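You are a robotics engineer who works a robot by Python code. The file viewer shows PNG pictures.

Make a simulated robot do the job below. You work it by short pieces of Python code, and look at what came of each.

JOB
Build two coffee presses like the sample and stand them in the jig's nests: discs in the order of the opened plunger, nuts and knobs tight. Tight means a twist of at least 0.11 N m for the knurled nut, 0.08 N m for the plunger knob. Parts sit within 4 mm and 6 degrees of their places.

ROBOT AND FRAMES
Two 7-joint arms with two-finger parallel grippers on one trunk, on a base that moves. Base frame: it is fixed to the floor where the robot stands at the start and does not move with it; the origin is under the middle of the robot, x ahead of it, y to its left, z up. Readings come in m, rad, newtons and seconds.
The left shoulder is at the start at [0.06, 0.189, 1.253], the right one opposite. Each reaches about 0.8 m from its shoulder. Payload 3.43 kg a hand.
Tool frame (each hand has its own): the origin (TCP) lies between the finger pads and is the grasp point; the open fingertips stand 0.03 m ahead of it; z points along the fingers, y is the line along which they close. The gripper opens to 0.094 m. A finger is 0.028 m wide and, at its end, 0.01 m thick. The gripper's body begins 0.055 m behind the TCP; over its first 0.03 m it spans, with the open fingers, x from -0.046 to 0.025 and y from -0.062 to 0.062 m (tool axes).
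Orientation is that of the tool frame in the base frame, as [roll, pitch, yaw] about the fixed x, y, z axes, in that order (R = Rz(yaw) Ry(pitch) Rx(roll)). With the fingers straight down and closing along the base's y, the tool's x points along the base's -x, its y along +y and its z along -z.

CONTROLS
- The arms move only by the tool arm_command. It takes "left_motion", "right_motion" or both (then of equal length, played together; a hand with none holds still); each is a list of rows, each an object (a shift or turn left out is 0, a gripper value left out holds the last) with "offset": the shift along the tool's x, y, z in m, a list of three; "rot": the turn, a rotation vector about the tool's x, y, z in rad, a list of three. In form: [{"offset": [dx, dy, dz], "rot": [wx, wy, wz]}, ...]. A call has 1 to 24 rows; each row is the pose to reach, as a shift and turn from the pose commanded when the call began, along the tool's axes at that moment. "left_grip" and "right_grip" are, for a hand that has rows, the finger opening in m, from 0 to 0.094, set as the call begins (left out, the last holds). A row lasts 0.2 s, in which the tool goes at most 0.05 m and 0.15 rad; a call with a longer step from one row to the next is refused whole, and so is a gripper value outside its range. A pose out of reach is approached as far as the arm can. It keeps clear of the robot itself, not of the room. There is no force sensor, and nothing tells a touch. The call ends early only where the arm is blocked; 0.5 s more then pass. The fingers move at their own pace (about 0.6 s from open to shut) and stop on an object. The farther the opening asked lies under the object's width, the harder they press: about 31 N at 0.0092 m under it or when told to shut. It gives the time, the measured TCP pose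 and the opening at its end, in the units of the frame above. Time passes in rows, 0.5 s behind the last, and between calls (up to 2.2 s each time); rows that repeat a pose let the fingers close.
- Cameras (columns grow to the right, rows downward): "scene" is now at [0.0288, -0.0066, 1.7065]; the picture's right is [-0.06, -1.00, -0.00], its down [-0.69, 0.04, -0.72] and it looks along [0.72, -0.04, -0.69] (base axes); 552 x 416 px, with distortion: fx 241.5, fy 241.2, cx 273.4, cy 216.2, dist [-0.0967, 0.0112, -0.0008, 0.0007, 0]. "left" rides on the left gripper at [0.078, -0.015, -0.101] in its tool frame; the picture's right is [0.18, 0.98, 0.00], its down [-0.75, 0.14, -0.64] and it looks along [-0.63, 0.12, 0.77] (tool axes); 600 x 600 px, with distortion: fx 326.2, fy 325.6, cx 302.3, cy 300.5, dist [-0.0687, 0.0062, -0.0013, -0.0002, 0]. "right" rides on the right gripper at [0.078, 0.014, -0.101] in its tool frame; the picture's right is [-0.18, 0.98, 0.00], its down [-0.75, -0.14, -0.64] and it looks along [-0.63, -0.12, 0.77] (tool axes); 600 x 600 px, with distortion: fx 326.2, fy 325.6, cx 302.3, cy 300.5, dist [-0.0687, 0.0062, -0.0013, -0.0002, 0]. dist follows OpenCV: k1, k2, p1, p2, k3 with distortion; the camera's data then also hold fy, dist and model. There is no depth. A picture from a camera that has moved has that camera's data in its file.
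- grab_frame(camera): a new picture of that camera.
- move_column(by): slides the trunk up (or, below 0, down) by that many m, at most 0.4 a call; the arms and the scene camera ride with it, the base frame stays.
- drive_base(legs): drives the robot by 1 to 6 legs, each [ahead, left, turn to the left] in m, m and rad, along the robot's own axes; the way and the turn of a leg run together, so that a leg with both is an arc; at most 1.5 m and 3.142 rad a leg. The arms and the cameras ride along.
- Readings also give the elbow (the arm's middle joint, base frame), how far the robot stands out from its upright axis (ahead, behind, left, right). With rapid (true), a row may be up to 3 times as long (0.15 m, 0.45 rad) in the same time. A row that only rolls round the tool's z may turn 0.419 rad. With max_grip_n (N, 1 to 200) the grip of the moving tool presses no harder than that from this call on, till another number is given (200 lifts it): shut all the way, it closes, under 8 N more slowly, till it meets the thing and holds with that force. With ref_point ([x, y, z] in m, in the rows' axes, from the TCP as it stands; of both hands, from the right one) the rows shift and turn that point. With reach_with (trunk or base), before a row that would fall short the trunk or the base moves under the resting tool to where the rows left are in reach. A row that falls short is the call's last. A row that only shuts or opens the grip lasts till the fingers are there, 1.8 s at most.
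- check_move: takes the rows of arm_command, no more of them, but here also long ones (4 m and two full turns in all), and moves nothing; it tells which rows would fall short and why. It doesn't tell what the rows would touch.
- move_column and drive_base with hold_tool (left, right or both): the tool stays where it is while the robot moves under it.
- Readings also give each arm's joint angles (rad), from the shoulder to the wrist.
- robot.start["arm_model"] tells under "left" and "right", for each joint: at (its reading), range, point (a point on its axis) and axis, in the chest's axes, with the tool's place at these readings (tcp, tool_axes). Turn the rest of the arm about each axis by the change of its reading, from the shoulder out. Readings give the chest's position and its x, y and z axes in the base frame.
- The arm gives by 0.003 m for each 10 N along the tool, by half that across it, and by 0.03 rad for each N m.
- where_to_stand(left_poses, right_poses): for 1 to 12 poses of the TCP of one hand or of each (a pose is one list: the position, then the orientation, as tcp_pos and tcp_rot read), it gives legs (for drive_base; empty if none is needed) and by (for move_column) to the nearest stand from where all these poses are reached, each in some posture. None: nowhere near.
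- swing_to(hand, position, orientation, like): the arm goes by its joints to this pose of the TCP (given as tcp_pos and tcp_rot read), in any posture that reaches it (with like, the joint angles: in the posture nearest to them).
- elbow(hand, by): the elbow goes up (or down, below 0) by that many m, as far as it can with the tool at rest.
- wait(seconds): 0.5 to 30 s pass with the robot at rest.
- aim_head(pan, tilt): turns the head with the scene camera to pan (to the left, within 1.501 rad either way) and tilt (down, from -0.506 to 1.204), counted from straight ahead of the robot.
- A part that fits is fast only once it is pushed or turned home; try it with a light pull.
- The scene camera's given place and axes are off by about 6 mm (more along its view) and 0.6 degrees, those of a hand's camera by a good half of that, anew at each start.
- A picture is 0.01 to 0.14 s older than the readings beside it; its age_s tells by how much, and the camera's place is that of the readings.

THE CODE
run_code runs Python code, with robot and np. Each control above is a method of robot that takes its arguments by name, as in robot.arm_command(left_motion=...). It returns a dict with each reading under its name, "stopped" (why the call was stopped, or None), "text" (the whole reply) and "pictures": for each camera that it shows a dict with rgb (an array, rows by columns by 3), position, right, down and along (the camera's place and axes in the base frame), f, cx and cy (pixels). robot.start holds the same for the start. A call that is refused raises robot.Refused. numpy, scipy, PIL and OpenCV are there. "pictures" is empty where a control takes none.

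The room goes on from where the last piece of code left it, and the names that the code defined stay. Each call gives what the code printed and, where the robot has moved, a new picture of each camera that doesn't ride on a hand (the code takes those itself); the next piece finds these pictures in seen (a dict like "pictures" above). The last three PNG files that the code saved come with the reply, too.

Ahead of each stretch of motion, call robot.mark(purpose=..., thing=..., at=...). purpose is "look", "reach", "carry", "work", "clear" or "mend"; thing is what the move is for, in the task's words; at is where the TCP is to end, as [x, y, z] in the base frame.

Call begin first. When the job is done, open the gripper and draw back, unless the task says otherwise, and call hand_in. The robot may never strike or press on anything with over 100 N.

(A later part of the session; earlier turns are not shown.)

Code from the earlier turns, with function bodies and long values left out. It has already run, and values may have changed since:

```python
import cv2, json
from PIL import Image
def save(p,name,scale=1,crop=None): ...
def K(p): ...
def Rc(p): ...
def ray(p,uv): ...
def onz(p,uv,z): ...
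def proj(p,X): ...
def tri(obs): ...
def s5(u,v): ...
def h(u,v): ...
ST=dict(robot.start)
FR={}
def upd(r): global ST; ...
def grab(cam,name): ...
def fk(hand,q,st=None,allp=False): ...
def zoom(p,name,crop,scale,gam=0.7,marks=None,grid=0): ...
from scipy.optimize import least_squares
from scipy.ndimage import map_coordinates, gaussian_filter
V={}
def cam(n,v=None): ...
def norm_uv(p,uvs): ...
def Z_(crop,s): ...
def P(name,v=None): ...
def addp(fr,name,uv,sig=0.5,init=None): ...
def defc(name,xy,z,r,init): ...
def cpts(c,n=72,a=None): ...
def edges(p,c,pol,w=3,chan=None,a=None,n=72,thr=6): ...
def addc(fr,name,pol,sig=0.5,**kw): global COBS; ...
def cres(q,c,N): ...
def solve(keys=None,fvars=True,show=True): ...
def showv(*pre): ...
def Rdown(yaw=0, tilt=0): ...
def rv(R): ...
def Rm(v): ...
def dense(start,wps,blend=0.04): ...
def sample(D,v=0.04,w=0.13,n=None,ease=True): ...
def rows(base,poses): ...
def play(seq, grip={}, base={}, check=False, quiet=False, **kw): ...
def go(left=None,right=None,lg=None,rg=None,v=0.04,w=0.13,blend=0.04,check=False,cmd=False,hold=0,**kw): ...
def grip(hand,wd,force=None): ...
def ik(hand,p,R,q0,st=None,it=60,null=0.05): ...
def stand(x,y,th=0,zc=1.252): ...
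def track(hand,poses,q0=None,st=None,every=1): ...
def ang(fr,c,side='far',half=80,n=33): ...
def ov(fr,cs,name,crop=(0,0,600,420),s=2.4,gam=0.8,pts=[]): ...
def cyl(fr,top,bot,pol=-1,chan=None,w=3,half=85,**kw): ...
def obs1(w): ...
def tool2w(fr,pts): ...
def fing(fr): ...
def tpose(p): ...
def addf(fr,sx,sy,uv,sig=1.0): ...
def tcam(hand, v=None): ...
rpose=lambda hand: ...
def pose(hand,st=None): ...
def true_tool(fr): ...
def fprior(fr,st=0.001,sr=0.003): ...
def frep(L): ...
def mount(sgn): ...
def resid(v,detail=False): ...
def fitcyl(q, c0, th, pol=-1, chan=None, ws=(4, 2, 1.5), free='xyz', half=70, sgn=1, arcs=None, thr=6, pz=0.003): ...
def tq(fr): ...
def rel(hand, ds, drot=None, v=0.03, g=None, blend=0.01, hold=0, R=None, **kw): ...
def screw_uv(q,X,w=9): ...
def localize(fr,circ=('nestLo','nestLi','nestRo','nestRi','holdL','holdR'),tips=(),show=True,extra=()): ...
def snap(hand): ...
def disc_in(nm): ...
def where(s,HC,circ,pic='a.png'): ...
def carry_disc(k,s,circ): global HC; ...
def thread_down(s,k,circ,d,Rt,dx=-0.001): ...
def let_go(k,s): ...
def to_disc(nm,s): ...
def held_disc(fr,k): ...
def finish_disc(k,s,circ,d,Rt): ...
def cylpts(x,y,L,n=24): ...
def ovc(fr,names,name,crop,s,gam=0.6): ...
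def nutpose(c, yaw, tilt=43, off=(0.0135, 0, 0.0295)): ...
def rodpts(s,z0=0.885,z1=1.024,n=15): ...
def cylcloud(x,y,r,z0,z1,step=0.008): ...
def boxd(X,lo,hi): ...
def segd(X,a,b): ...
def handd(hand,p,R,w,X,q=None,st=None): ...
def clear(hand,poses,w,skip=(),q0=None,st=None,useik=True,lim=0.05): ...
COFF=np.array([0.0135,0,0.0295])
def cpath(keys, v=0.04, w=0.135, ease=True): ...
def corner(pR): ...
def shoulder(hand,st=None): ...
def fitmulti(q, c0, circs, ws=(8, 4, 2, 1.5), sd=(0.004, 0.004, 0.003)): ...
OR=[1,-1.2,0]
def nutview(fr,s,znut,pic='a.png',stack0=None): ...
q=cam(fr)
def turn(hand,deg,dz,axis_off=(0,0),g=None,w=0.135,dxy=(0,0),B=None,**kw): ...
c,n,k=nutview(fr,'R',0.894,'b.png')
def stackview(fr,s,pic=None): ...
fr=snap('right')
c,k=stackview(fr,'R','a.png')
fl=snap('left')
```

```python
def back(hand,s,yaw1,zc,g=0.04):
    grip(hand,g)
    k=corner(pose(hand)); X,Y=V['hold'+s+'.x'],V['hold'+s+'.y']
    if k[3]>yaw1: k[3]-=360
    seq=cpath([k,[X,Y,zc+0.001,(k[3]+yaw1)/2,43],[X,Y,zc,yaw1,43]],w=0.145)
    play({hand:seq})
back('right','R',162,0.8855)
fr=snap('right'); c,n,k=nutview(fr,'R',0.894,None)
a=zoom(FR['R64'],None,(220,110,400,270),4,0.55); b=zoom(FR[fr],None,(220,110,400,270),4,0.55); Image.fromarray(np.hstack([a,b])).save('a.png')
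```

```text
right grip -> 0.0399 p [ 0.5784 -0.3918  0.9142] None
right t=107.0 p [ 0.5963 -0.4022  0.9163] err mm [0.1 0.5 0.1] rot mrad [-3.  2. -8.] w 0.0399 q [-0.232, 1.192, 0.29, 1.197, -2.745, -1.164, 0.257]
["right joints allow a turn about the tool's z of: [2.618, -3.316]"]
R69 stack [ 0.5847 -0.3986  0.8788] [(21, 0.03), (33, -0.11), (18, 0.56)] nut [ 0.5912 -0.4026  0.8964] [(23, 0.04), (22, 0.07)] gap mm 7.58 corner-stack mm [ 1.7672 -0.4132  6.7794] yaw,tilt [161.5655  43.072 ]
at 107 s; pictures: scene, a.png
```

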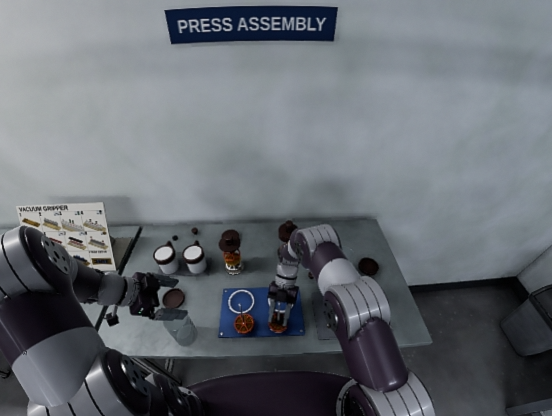

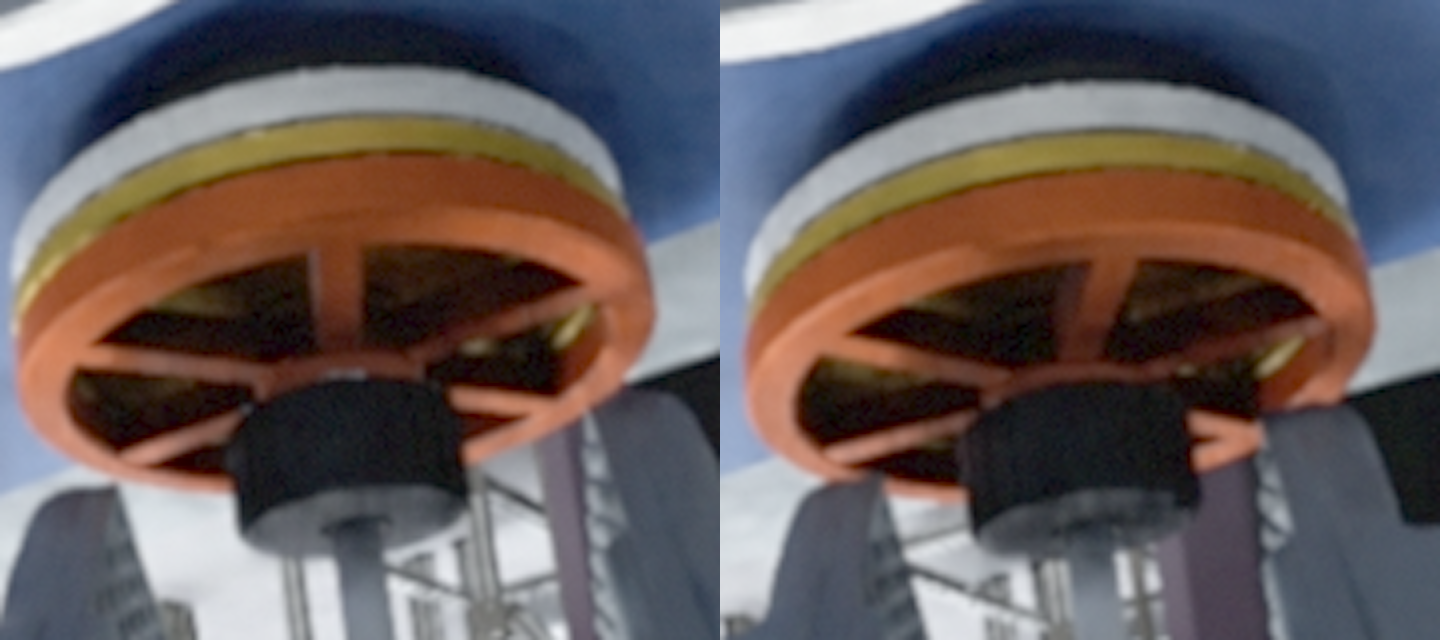

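```python
def gap(fr,s,g0,pic=None):
    q=cam(fr); X,Y=V['hold'+s+'.x'],V['hold'+s+'.y']
    c,e,info=fitmulti(q,[X,Y,0.8796],[(0,.034,'far',100,-1,OR),(-.005,.034,'near',80,-1,OR),(-.0137,.0331,'near',80,-1,None)],ws=(10,4,2.5,2))
    g=q['rgb'].astype(float); a=ang(q,c,'near',25,11); zs=np.arange(-0.003,0.021,0.0001)
    pr=[]
    for zz in zs:
        U=proj(q,cpts([c[0],c[1],c[2]+zz,0.0124],a=a)); pr.append(map_coordinates(g[...,0],[U[:,1],U[:,0]],order=1).mean())
    pr=gaussian_filter(np.array(pr),2); d=np.gradient(pr)
    m1=np.abs(zs-g0)<0.002; m2=np.abs(zs-g0-0.0097)<0.002
    z1=zs[m1][np.argmin(d[m1])]; z2=zs[m2][np.argmax(d[m2])]
    k=np.array(corner(true_tool(fr)))
    print(fr,'nut bottom %.2f top %.2f mm'%(z1*1e3,z2*1e3),'corner-stack',np.round((k[:3]-c)*1e3,1),'stack',c,'yaw,tilt',np.round(k[3:],1))
    return z1,z2,c,k
for f_,g0 in[('R63',.005),('R64',.005),('R65',.005),('R66',.005),('R67',.0045),('R69',.0045)]: gap(f_,'R',g0)
```

```text
R63 nut bottom 4.90 top 16.60 mm corner-stack [ 1.1 -0.2 16.1] stack [ 0.5849 -0.3985  0.8798] yaw,tilt [154.9  43.2]
R64 nut bottom 5.00 top 16.50 mm corner-stack [-0.3 -0.1  7.1] stack [ 0.5852 -0.3998  0.8788] yaw,tilt [154.8  43.1]
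R65 nut bottom 4.90 top 16.50 mm corner-stack [ 0.2 -0.2  7.5] stack [ 0.584  -0.3991  0.8785] yaw,tilt [154.7  43.1]
R66 nut bottom 4.90 top 16.30 mm corner-stack [-0.  -0.5  7.3] stack [ 0.5879 -0.3991  0.8792] yaw,tilt [59.8 43.6]
R67 nut bottom 4.50 top 16.10 mm corner-stack [-0.2 -0.4  6.9] stack [ 0.5873 -0.4005  0.879 ] yaw,tilt [-38.1  44.2]
R69 nut bottom 4.20 top 16.00 mm corner-stack [ 1.9 -0.5  6.9] stack [ 0.5846 -0.3986  0.8787] yaw,tilt [161.6  43.1]
at 107 s; pictures: none, as the robot has not moved
```

```python
FF=np.zeros(3)
def back(hand,s,yaw1,hc,g=0.04):
    grip(hand,g)
    k=corner(pose(hand)); X,Y=V['hold'+s+'.x']+FF[0],V['hold'+s+'.y']+FF[1]; zc=0.879+hc+FF[2]
    if k[3]>yaw1: k[3]-=360
    seq=cpath([k,[X,Y,zc+0.0015,(k[3]+yaw1)/2,43],[X,Y,zc,yaw1,43]],w=0.145)
    play({hand:seq},quiet=True); assert not ST['stopped']
def stroke(hand,s,deg,g0,force=20,dz=-0.0014):
    fr=snap(hand); z1,z2,c,k=gap(fr,s,g0)
    grip(hand,0.0,force=force); assert 0.0215<ST[hand+'_gripper_width']<0.026
    turn(hand,deg,lambda t:-0.0005*min(1,t*6)+dz*t*0.6,axis_off=(0.7*(c[:2]-k[:2])).clip(-.0012,.0012),w=0.145); assert not ST['stopped']
    fr=snap(hand); return gap(fr,s,z1-0.0006)[0],k[:3]-c,fr
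G=0.0042
for i in range(2):
    G,off,fr=stroke('right','R',-204,G)
    FF[:2]-=0.5*(off[:2]-[0.0006,-0.0002])
    zoom(FR[fr],'a.png',(220,110,400,270),4,0.55)
    back('right','R',162,G+0.0015)
```

```text
R70 nut bottom 4.20 top 15.90 mm corner-stack [ 1.9 -0.5  6.9] stack [ 0.5845 -0.3986  0.8787] yaw,tilt [161.6  43.1]
right grip -> 0.024 p [ 0.5954 -0.4029  0.9153] None
right t=113.9 p [ 0.5772 -0.3926  0.9164] err mm [ 1.7 -0.8  2.4] rot mrad [ -3. -10.  -1.] w 0.024 q [-0.927, 0.833, 0.695, 1.606, 1.658, -0.766, -0.002]
["right joints allow a turn about the tool's z of: [3.491, -3.142]"]
R71 nut bottom 4.00 top 15.30 mm corner-stack [-1.1  0.4  6.8] stack [ 0.5864 -0.3999  0.879 ] yaw,tilt [-41.9  43.9]
right grip -> 0.04 p [ 0.5754 -0.3928  0.9156] None
["right joints allow a turn about the tool's z of: [2.618, -3.316]"]
R72 nut bottom 3.80 top 15.50 mm corner-stack [2.7 0.9 4.9] stack [ 0.5832 -0.4001  0.8783] yaw,tilt [162.   43.1]
right grip -> 0.0237 p [ 0.5951 -0.401   0.9141] None
right t=127.7 p [ 0.5762 -0.3928  0.9131] err mm [ 1.3 -0.9  0.4] rot mrad [  2. -12.   1.] w 0.0237 q [-0.927, 0.838, 0.693, 1.611, 1.639, -0.763, 0.021]
["right joints allow a turn about the tool's z of: [3.491, -3.142]"]
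R73 nut bottom 3.90 top 14.90 mm corner-stack [-2.1  1.7  5.2] stack [ 0.5864 -0.4013  0.8773] yaw,tilt [-41.8  43.6]
right grip -> 0.04 p [ 0.5787 -0.3926  0.9129] None
["right joints allow a turn about the tool's z of: [2.618, -3.142]"]
at 136 s; pictures: scene, a.png
```

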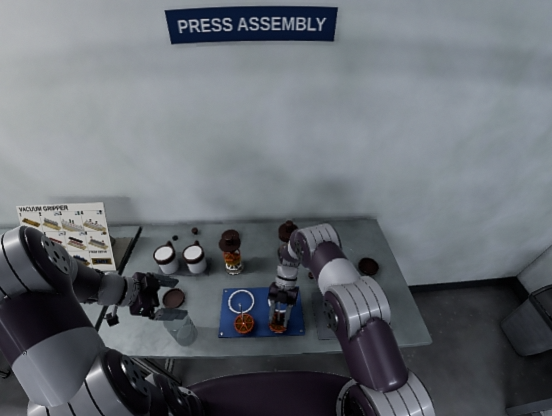

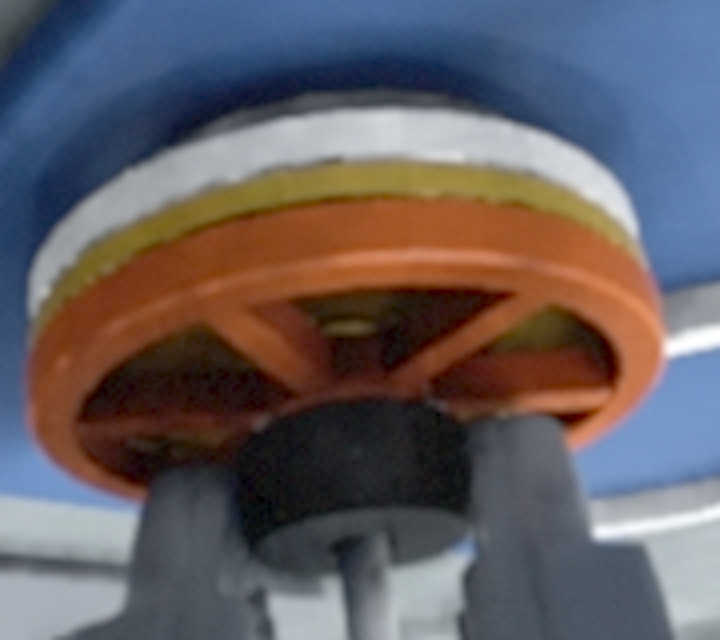

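```python
def stroke(hand,s,deg,g0,force=20,dz=-0.0007):
    fr=snap(hand); z1,z2,c,k=gap(fr,s,g0); f0=fr
    grip(hand,0.0,force=force); assert 0.0215<ST[hand+'_gripper_width']<0.026
    turn(hand,deg,lambda t:-0.0005*min(1,t*6)+dz*t,axis_off=(0.6*(c[:2]-k[:2])).clip(-.0012,.0012),w=0.145); assert not ST['stopped']
    fr=snap(hand); gap(fr,s,z1-0.0005); return z1-0.00055,k[:3]-c,f0,fr
FF[:2]=FF[:2].clip(-.0015,.0015); print(FF)
G=0.0032; ims=[]
for i in range(3):
    G,off,f0,fr=stroke('right','R',-204,G)
    ims.append(np.vstack([zoom(FR[f],None,(240,150,380,260),3.3,0.55) for f in(f0,fr)]))
    back('right','R',162,max(G+0.0015,0.003))
Image.fromarray(np.hstack(ims)).save('a.png')
```

```text
[-0.0015 -0.0004  0.    ]
R74 nut bottom 3.30 top 14.80 mm corner-stack [-1.1 -1.   6. ] stack [ 0.584  -0.3988  0.8793] yaw,tilt [162.   43.1]
right grip -> 0.0238 p [ 0.5926 -0.4046  0.9148] None
right t=143.4 p [ 0.577  -0.3929  0.9157] err mm [0.5 0.7 2.1] rot mrad [ -1. -17.  -1.] w 0.0238 q [-0.929, 0.843, 0.682, 1.611, 1.653, -0.768, 0.007]
["right joints allow a turn about the tool's z of: [3.491, -3.142]"]
R75 nut bottom 4.80 top 13.10 mm corner-stack [-4.5  4.6 11.9] stack [ 0.5897 -0.4045  0.8733] yaw,tilt [-42.  44.]
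right grip -> 0.0397 p [ 0.576  -0.3914  0.9147] None
["right joints allow a turn about the tool's z of: [2.618, -3.142]"]
R76 nut bottom 2.50 top 14.30 mm corner-stack [ 0.7 -1.5  5.1] stack [ 0.5825 -0.3991  0.8789] yaw,tilt [161.6  43.4]
right grip -> 0.0238 p [ 0.595  -0.4034  0.9135] None
right t=158.7 p [ 0.578  -0.3927  0.9132] err mm [ 0.9 -1.5  0.9] rot mrad [ -5. -10.  -1.] w 0.0237 q [-0.925, 0.855, 0.67, 1.604, 1.67, -0.766, -0.014]
["right joints allow a turn about the tool's z of: [3.491, -3.142]"]
R77 nut bottom 2.30 top 13.70 mm corner-stack [-0.6  0.1  4.3] stack [ 0.5866 -0.3999  0.8783] yaw,tilt [-42.4  43.9]
right grip -> 0.0399 p [ 0.5752 -0.3915  0.9109] None
["right joints allow a turn about the tool's z of: [2.618, -3.316]"]
R78 nut bottom 2.10 top 13.60 mm corner-stack [ 2.4 -1.   5.8] stack [ 0.584  -0.3979  0.8776] yaw,tilt [162.  43.]
right grip -> 0.024 p [ 0.5967 -0.404   0.9143] None
right t=172.4 p [ 0.5767 -0.393   0.9148] err mm [-0.6 -0.5  1.7] rot mrad [-3.  3. -1.] w 0.0236 q [-0.918, 0.846, 0.667, 1.62, 1.658, -0.749, -0.014]
["right joints allow a turn about the tool's z of: [3.491, -3.142]"]
R79 nut bottom 1.60 top 13.30 mm corner-stack [-1.5  0.9  4.7] stack [ 0.5857 -0.4007  0.8793] yaw,tilt [-42.   42.8]
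right grip -> 0.0397 p [ 0.5761 -0.3938  0.9133] None
["right joints allow a turn about the tool's z of: [2.618, -3.142]"]
at 180 s; pictures: scene, a.png
```

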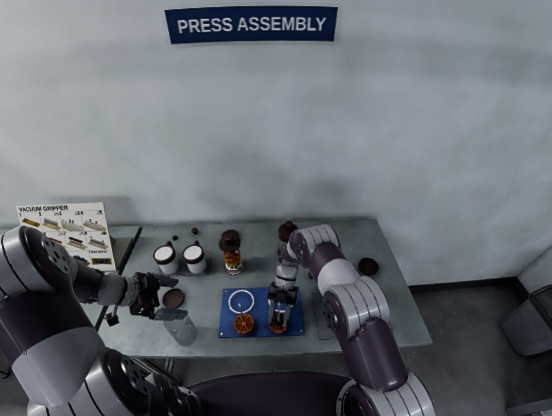

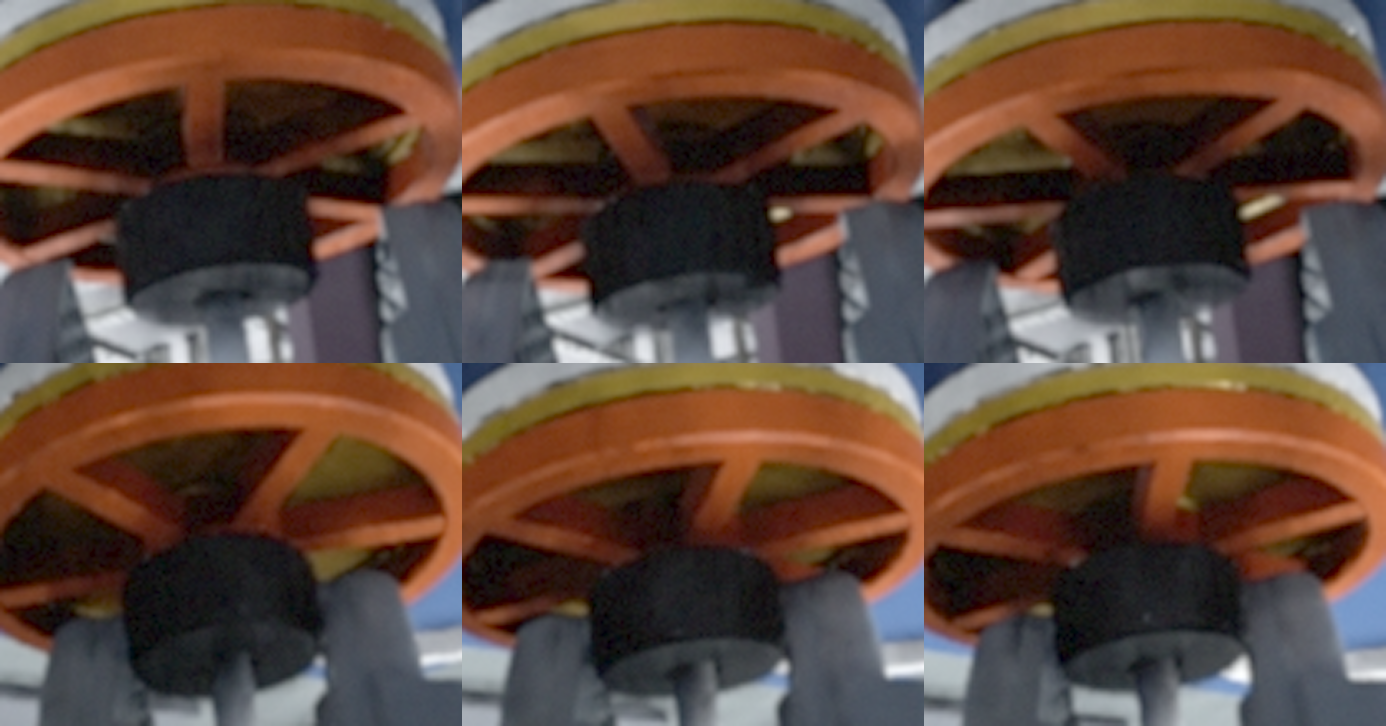

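```python
def axis_est(fr,s,c,k):
    u=cam(fr)['position'][:2]-c[:2]; u/=np.linalg.norm(u)
    return 0.6*(c[:2]+0.0015*u)+0.4*np.array([V['hold'+s+'.x'],V['hold'+s+'.y']])-k[:2]
def stroke(hand,s,deg,g0,force=20,dz=-0.0007):
    fr=snap(hand); z1,z2,c,k=gap(fr,s,g0); f0=fr; off=axis_est(fr,s,c,k); print('axis-corner mm',off*1e3)
    grip(hand,0.0,force=force); assert 0.0215<ST[hand+'_gripper_width']<0.026
    B=tpose(f0)
    # the jaws centre the hand on the nut across the closing line; the commanded pose stays, so the offset from before the grip counts
    turn(hand,deg,lambda t:-0.0005*min(1,t*6)+dz*t,axis_off=off.clip(-.003,.003),w=0.145,B=B); assert not ST['stopped']
    fr=snap(hand); gap(fr,s,z1-0.0005); return z1-0.00055,off,f0,fr
FF[:2]=[-0.0005,0]; G=0.0015; ims=[]
for i in range(2):
    G,off,f0,fr=stroke('right','R',-204,G)
    ims.append(np.vstack([zoom(FR[f],None,(220,110,400,260),3.3,0.55) for f in(f0,fr)]))
    back('right','R',162,0.0033)
Image.fromarray(np.hstack(ims)).save('a.png')
fr=snap('right'); gap(fr,'R',G)
```

```text
R80 nut bottom 1.40 top 13.10 mm corner-stack [1.2 0.6 3.8] stack [ 0.5835 -0.3988  0.88  ] yaw,tilt [162.2  42.8]
axis-corner mm [ 0.7568 -1.2554]
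right grip -> 0.0243 p [ 0.5959 -0.401   0.9126] None
right t=187.5 p [ 0.5771 -0.394   0.9124] err mm [-1.2  0.1 -1.1] rot mrad [-2. -1.  1.] w 0.0243 q [-0.911, 0.846, 0.677, 1.609, 1.648, -0.749, -0.016]
["right joints allow a turn about the tool's z of: [3.491, -3.142]"]
R81 nut bottom 0.90 top 12.60 mm corner-stack [-0.6 -0.2  2.3] stack [ 0.5852 -0.4007  0.8793] yaw,tilt [-41.7  42.9]
right grip -> 0.0403 p [ 0.5771 -0.3947  0.9121] None
["right joints allow a turn about the tool's z of: [2.618, -3.316]"]
R82 nut bottom 0.20 top 12.50 mm corner-stack [3.3 0.8 3.9] stack [ 0.5838 -0.399   0.8791] yaw,tilt [161.9  43.1]
axis-corner mm [-1.3543 -1.3575]
right grip -> 0.0237 p [ 0.5958 -0.402   0.9135] None
right t=201.6 p [ 0.576  -0.393   0.9128] err mm [-0.2  0.4  0.1] rot mrad [ 4. -3.  5.] w 0.024 q [-0.92, 0.841, 0.681, 1.614, 1.646, -0.75, 0.003]
["right joints allow a turn about the tool's z of: [3.491, -3.142]"]
R83 nut bottom -2.30 top 10.80 mm corner-stack [-4.8  3.3  3.4] stack [ 0.5886 -0.403   0.8785] yaw,tilt [-41.8  43.1]
right grip -> 0.0399 p [ 0.577  -0.3937  0.9126] None
["right joints allow a turn about the tool's z of: [2.618, -3.142]"]
R84 nut bottom 0.70 top 7.40 mm corner-stack [ 1.8 -0.2  3.2] stack [ 0.5837 -0.3986  0.8786] yaw,tilt [162.3  43.3]
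at 209 s; pictures: scene, a.png
```

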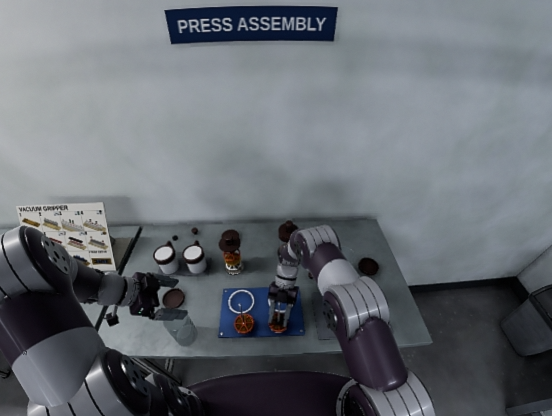

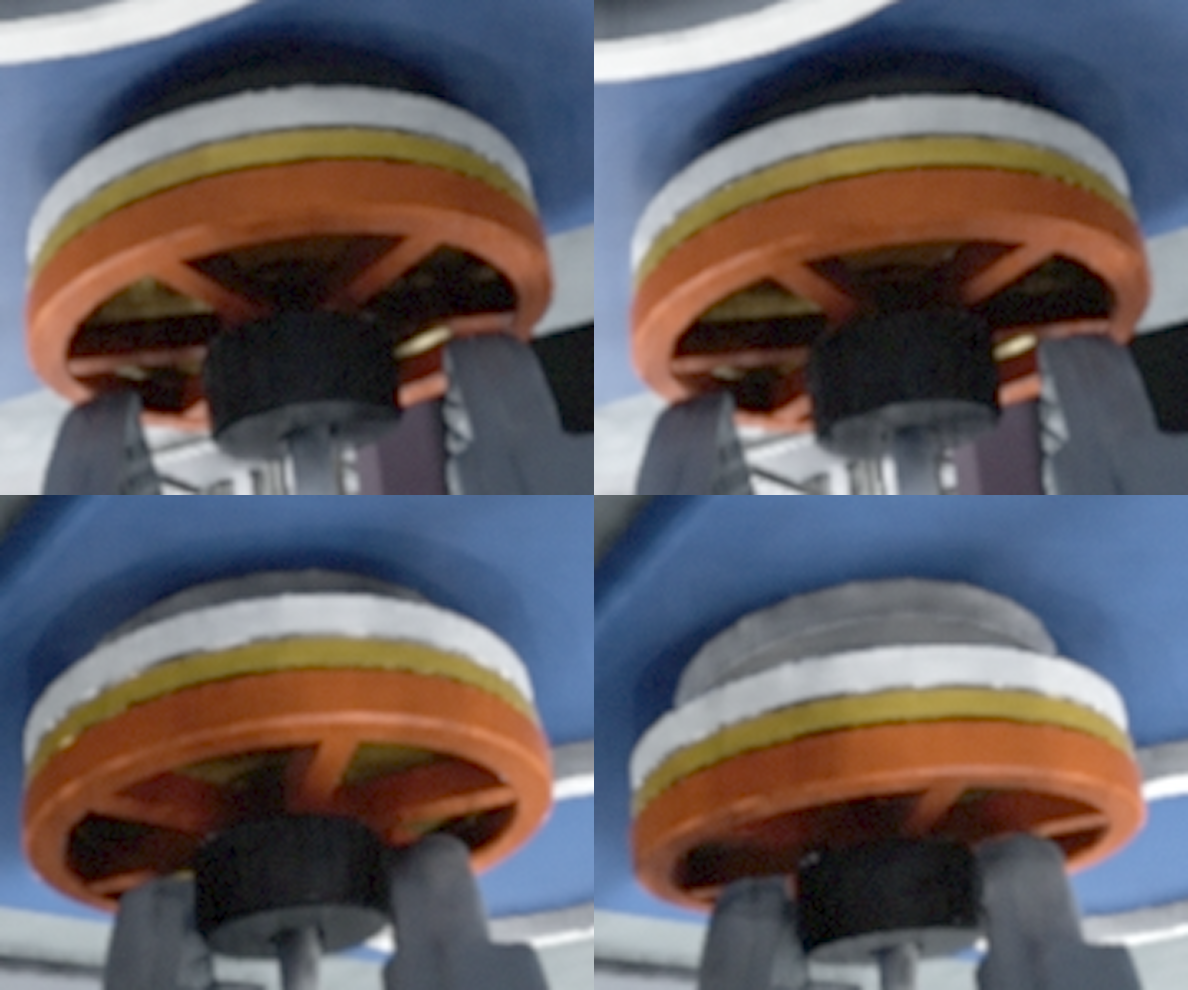

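```python
for f_,g0 in[('R80',.0015),('R82',.001),('R84',.0012)]: gap(f_,'R',g0)
Image.fromarray(np.hstack([zoom(FR[f],None,(255,170,365,260),4.4,0.45) for f in('R80','R82','R84')])).save('a.png')
zoom(FR['R84'],'b.png',(150,60,480,380),3.5,0.6,marks=[proj(cam('R84'),rodpts('R'))])
fl=snap('left'); zoom(FR[fl],'c.png',(170,90,290,260),6,0.7)
```

```text
R80 nut bottom 1.40 top 13.10 mm corner-stack [1.2 0.6 3.8] stack [ 0.5835 -0.3988  0.88  ] yaw,tilt [162.2  42.8]
R82 nut bottom 0.20 top 12.70 mm corner-stack [3.3 0.8 3.9] stack [ 0.5838 -0.399   0.8791] yaw,tilt [161.9  43.1]
R84 nut bottom 0.70 top 12.70 mm corner-stack [ 1.8 -0.2  3.2] stack [ 0.5837 -0.3986  0.8786] yaw,tilt [162.3  43.3]
at 209 s; pictures: a.png, b.png, c.png
```

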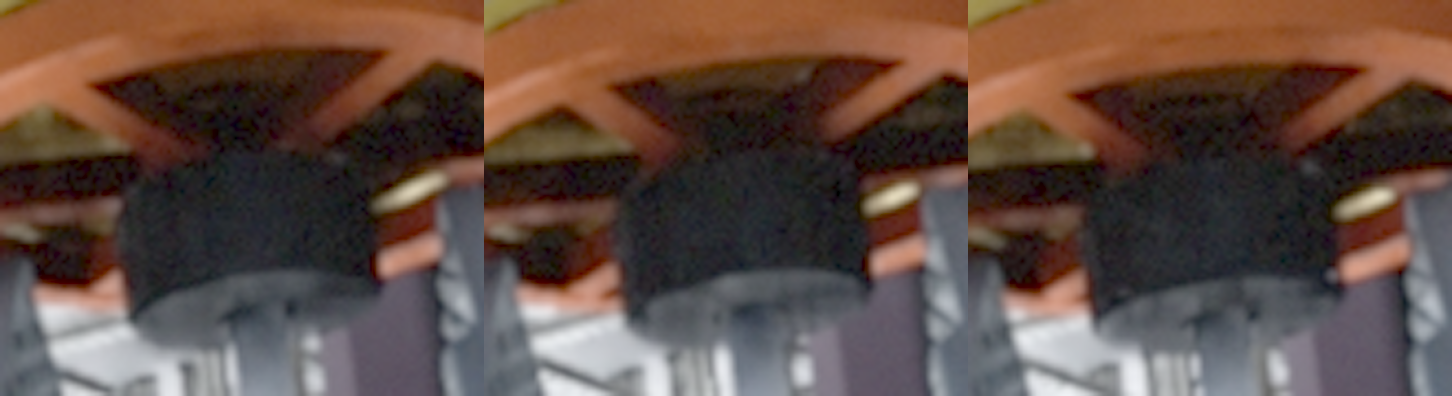

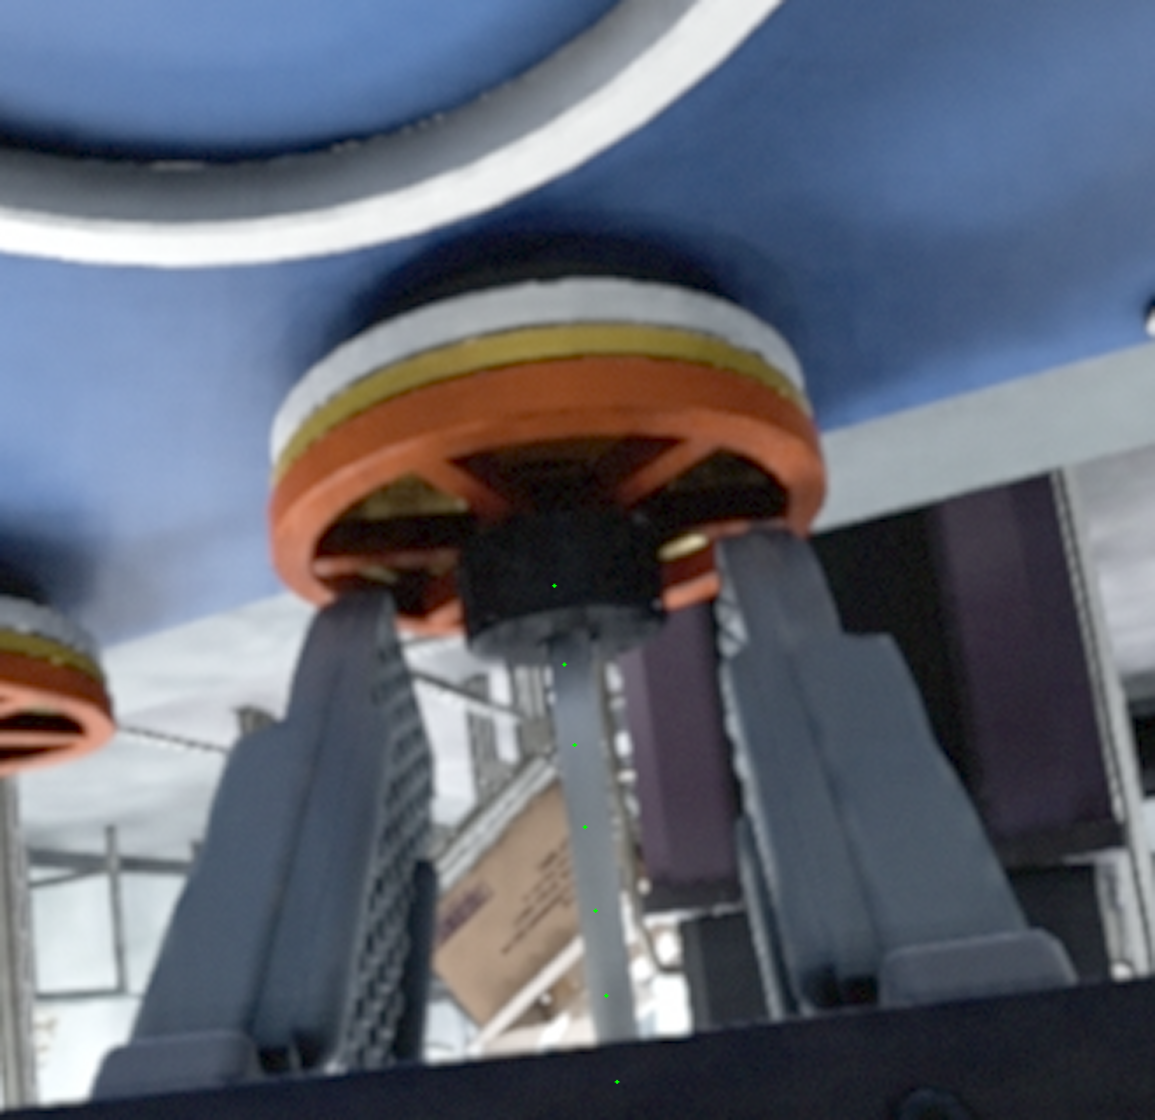

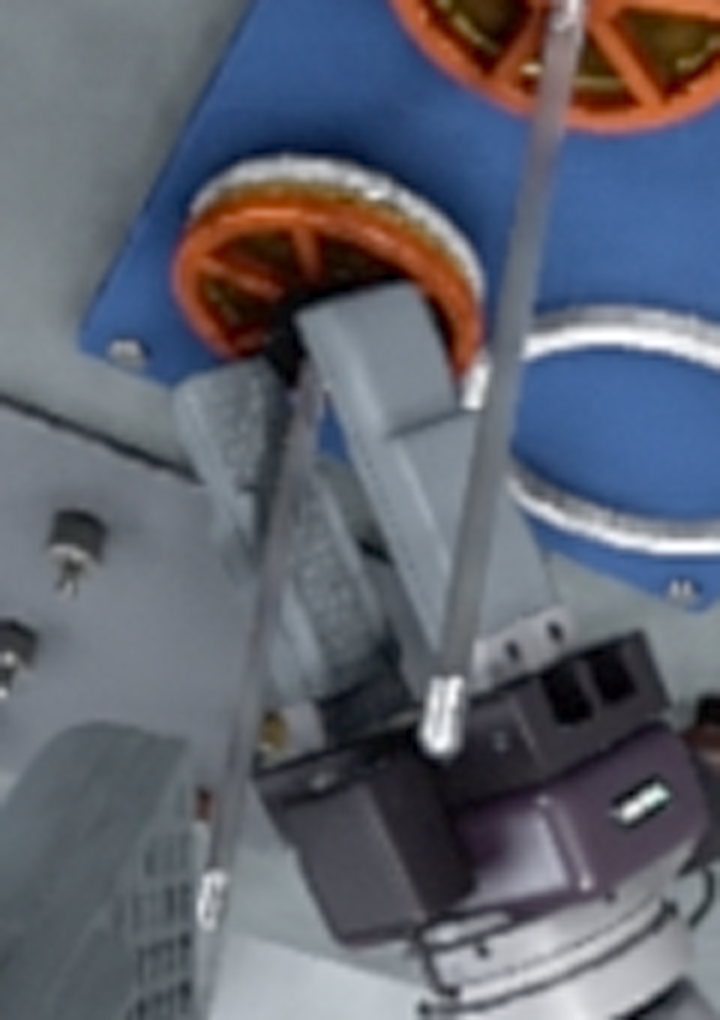

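```python
def avg(hand,n=10):
    fr=snap(hand); ims=[FR[fr]['rgb'].astype(float)]+[robot.grab_frame(camera=hand)['pictures'][hand]['rgb'].astype(float) for i in range(n-1)]
    FR[fr]['avg']=np.mean(ims,0); return fr
def enh(fr,crop,s,lo=8,hi=45):
    x0,y0,x1,y1=crop; im=cv2.resize(FR[fr]['avg'][y0:y1,x0:x1].mean(2),None,fx=s,fy=s,interpolation=cv2.INTER_CUBIC)
    return (np.clip((im-lo)/(hi-lo),0,1)*255).astype(np.uint8)
def yawread(hand):
    return np.round([corner(rpose(hand))[3],corner(pose(hand))[3],corner(fk(hand,ST[hand+'_joint angles']))[3]],2)
fr=snap('right'); z1,z2,c,k=gap(fr,'R',0.001); off=axis_est(fr,'R',c,k); B=tpose(fr); print(off*1e3)
grip('right',0.0,force=30); fa=avg('right'); ya=yawread('right')
turn('right',-25,lambda t:-0.0007*min(1,t*3),axis_off=off.clip(-.002,.002),w=0.1,B=B)
fb=avg('right'); yb=yawread('right'); print(ya,yb,yb-ya)
Image.fromarray(np.hstack([enh(f,(265,185,355,260),8) for f in(fa,fb)])).save('a.png')
Image.fromarray(np.hstack([zoom(FR[f],None,(220,110,400,270),4,0.55) for f in(fa,fb)])).save('b.png')
```

```text
R86 nut bottom 0.30 top 12.70 mm corner-stack [ 1.8 -0.2  3.3] stack [ 0.5837 -0.3986  0.8786] yaw,tilt [162.3  43.3]
[ 0.1548 -0.4811]
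right grip -> 0.0235 p [ 0.5954 -0.4033  0.9125] None
right t=211.6 p [ 0.5938 -0.407   0.912 ] err mm [ 0.5 -1.1  0.2] rot mrad [-1. -3.  8.] w 0.0235 q [-0.117, 1.094, 0.379, 1.358, -2.468, -0.977, 0.274]
["right joints allow a turn about the tool's z of: [2.618, -3.316]"]
[162.48 162.15 162.33] [137.82 137.7  137.73] [-24.66 -24.45 -24.6 ]
at 212 s; pictures: scene, a.png, b.png
```

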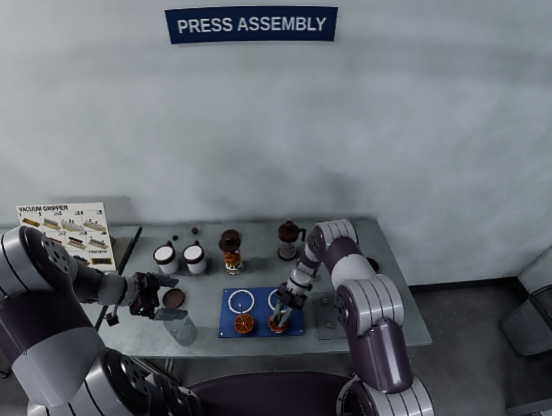

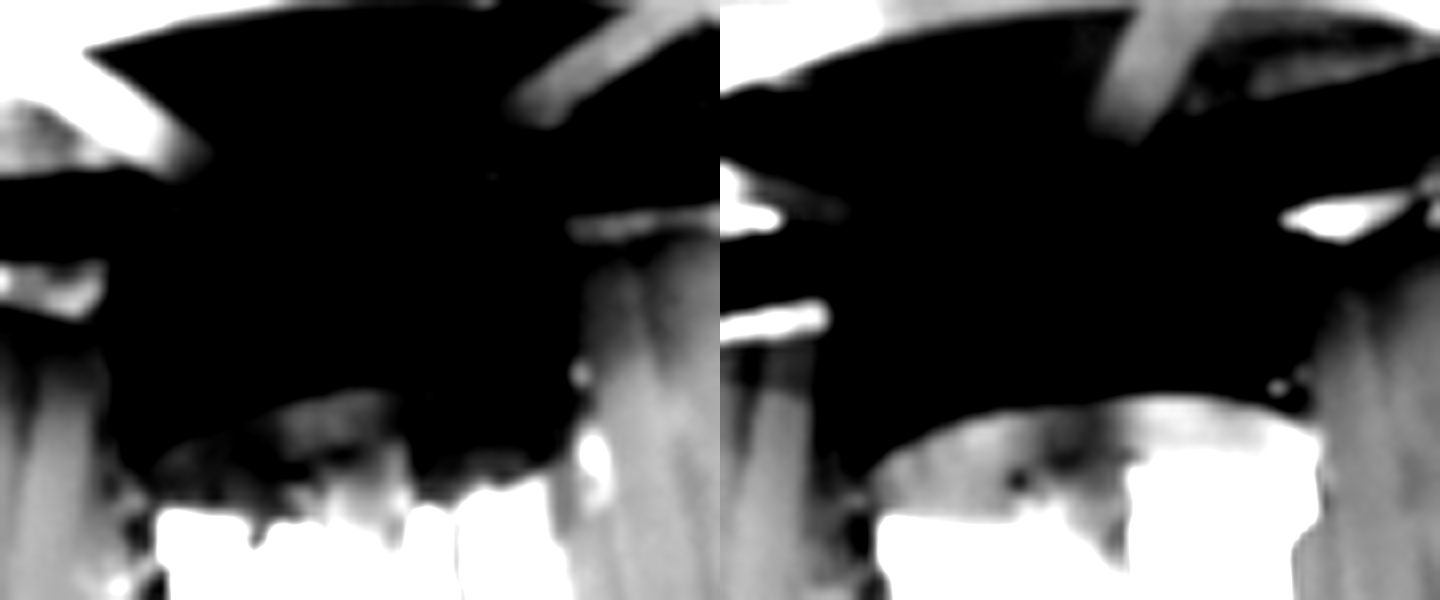

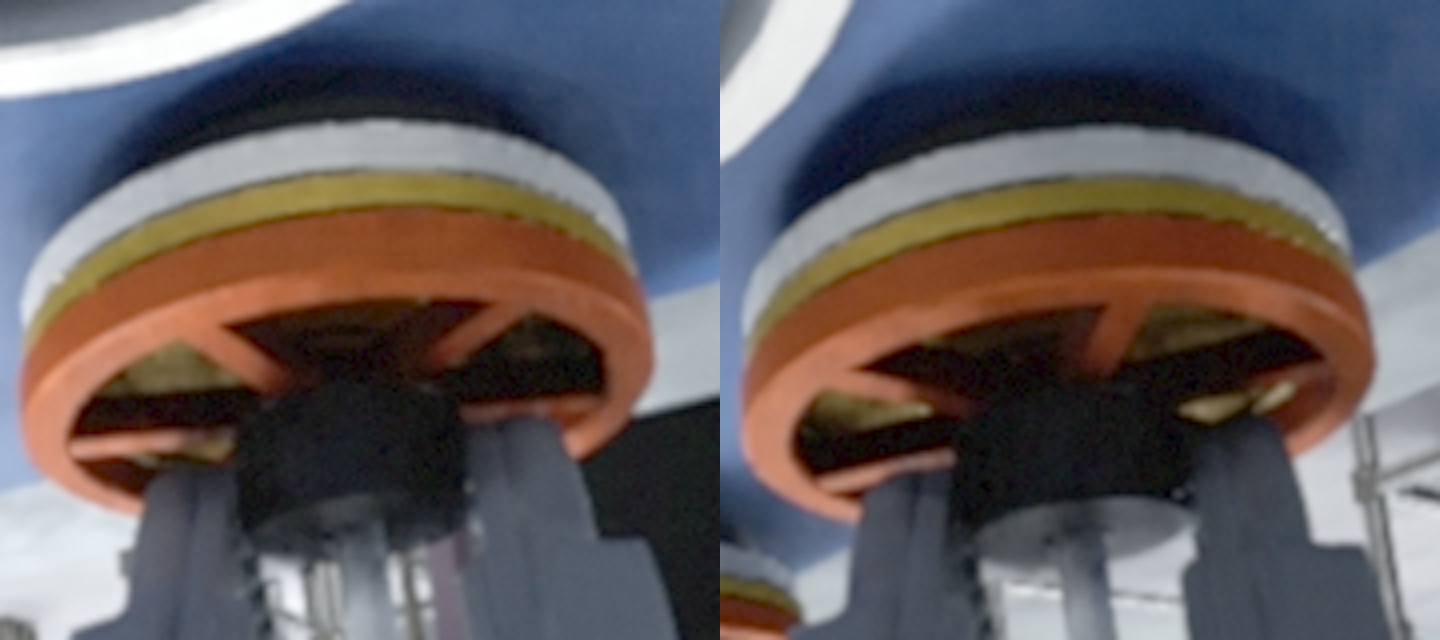

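```python
qb=np.array(ST['right_joint angles'])
robot.mark(purpose='clear',thing='knurled nut',at=[float(x) for x in pose('right')[0]])
grip('right',0.05); fc=avg('right'); yc=yawread('right'); print(yc,yc-yb,np.array(ST['right_joint angles'])-qb)
gap(fc,'R',0.001)
Image.fromarray(np.hstack([enh(f,(265,185,355,260),5.3,0,9) for f in(fa,fb,fc)])).save('a.png')
zoom(FR[fc],'b.png',(0,0,600,400),2,0.6)
```

```text
right grip -> 0.0493 p [ 0.5926 -0.4085  0.9126] None
[137.3  137.24 137.32] [-0.52 -0.46 -0.41] [ 0.002 -0.003  0.001  0.003  0.005  0.001  0.   ]
R89 nut bottom -0.90 top 12.30 mm corner-stack [ 0.5 -2.3  2.9] stack [ 0.5847 -0.3991  0.8789] yaw,tilt [137.2  43.2]
at 212 s; pictures: scene, a.png, b.png
```

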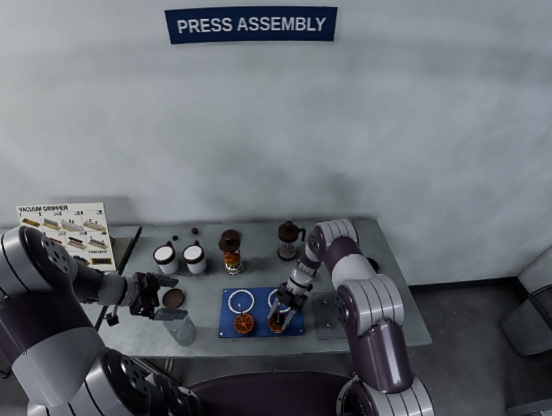

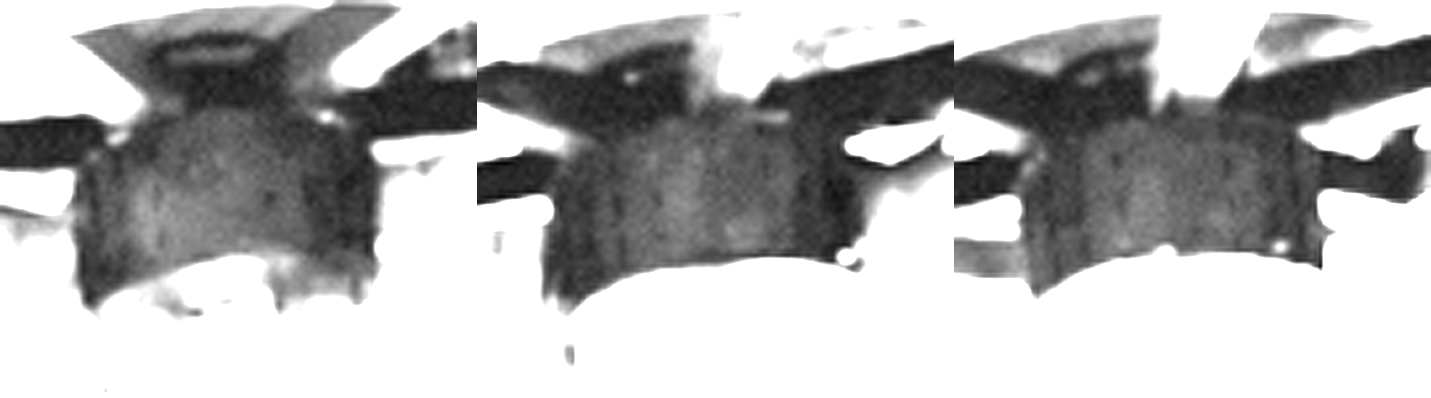

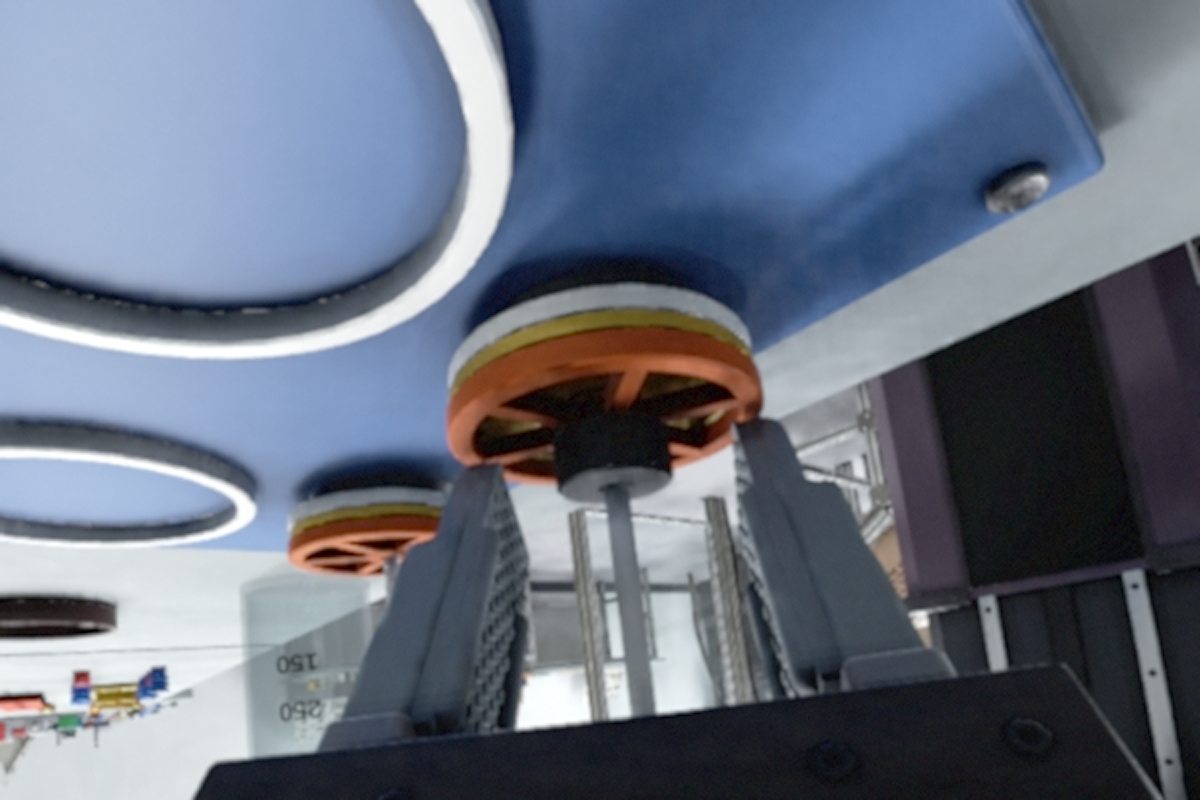

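```python
q=cam(fc); c0=np.array(ST['chest position'])
pts=[c0+[x,y,z] for x,y in[(0.06,-0.189),(0.06,0),(0.06,.189)] for z in(-.1,-.15,-.2,-.25)]
print(proj(q,pts))
zoom(FR[fc],'a.png',(300,150,600,600),2.6,0.5,marks=[proj(q,pts)],grid=50)
zoom(FR['R62'],'b.png',(0,225,140,440),5.5,0.7,grid=20)
zoom(FR['R84'],'c.png',(0,0,600,600),1.7,0.5,marks=[proj(cam('R84'),pts)])
```

```text
[[801.2171 585.0659]
 [785.8674 513.7659]
 [772.7712 445.057 ]
 [759.463  377.6872]
 [521.2699 517.9999]
 [515.3311 472.5403]
 [508.8305 426.9754]
 [501.8345 381.699 ]
 [382.0732 480.6103]
 [377.867  447.1325]
 [373.5883 413.7837]
 [369.2605 380.7188]]
at 212 s; pictures: a.png, b.png, c.png
```

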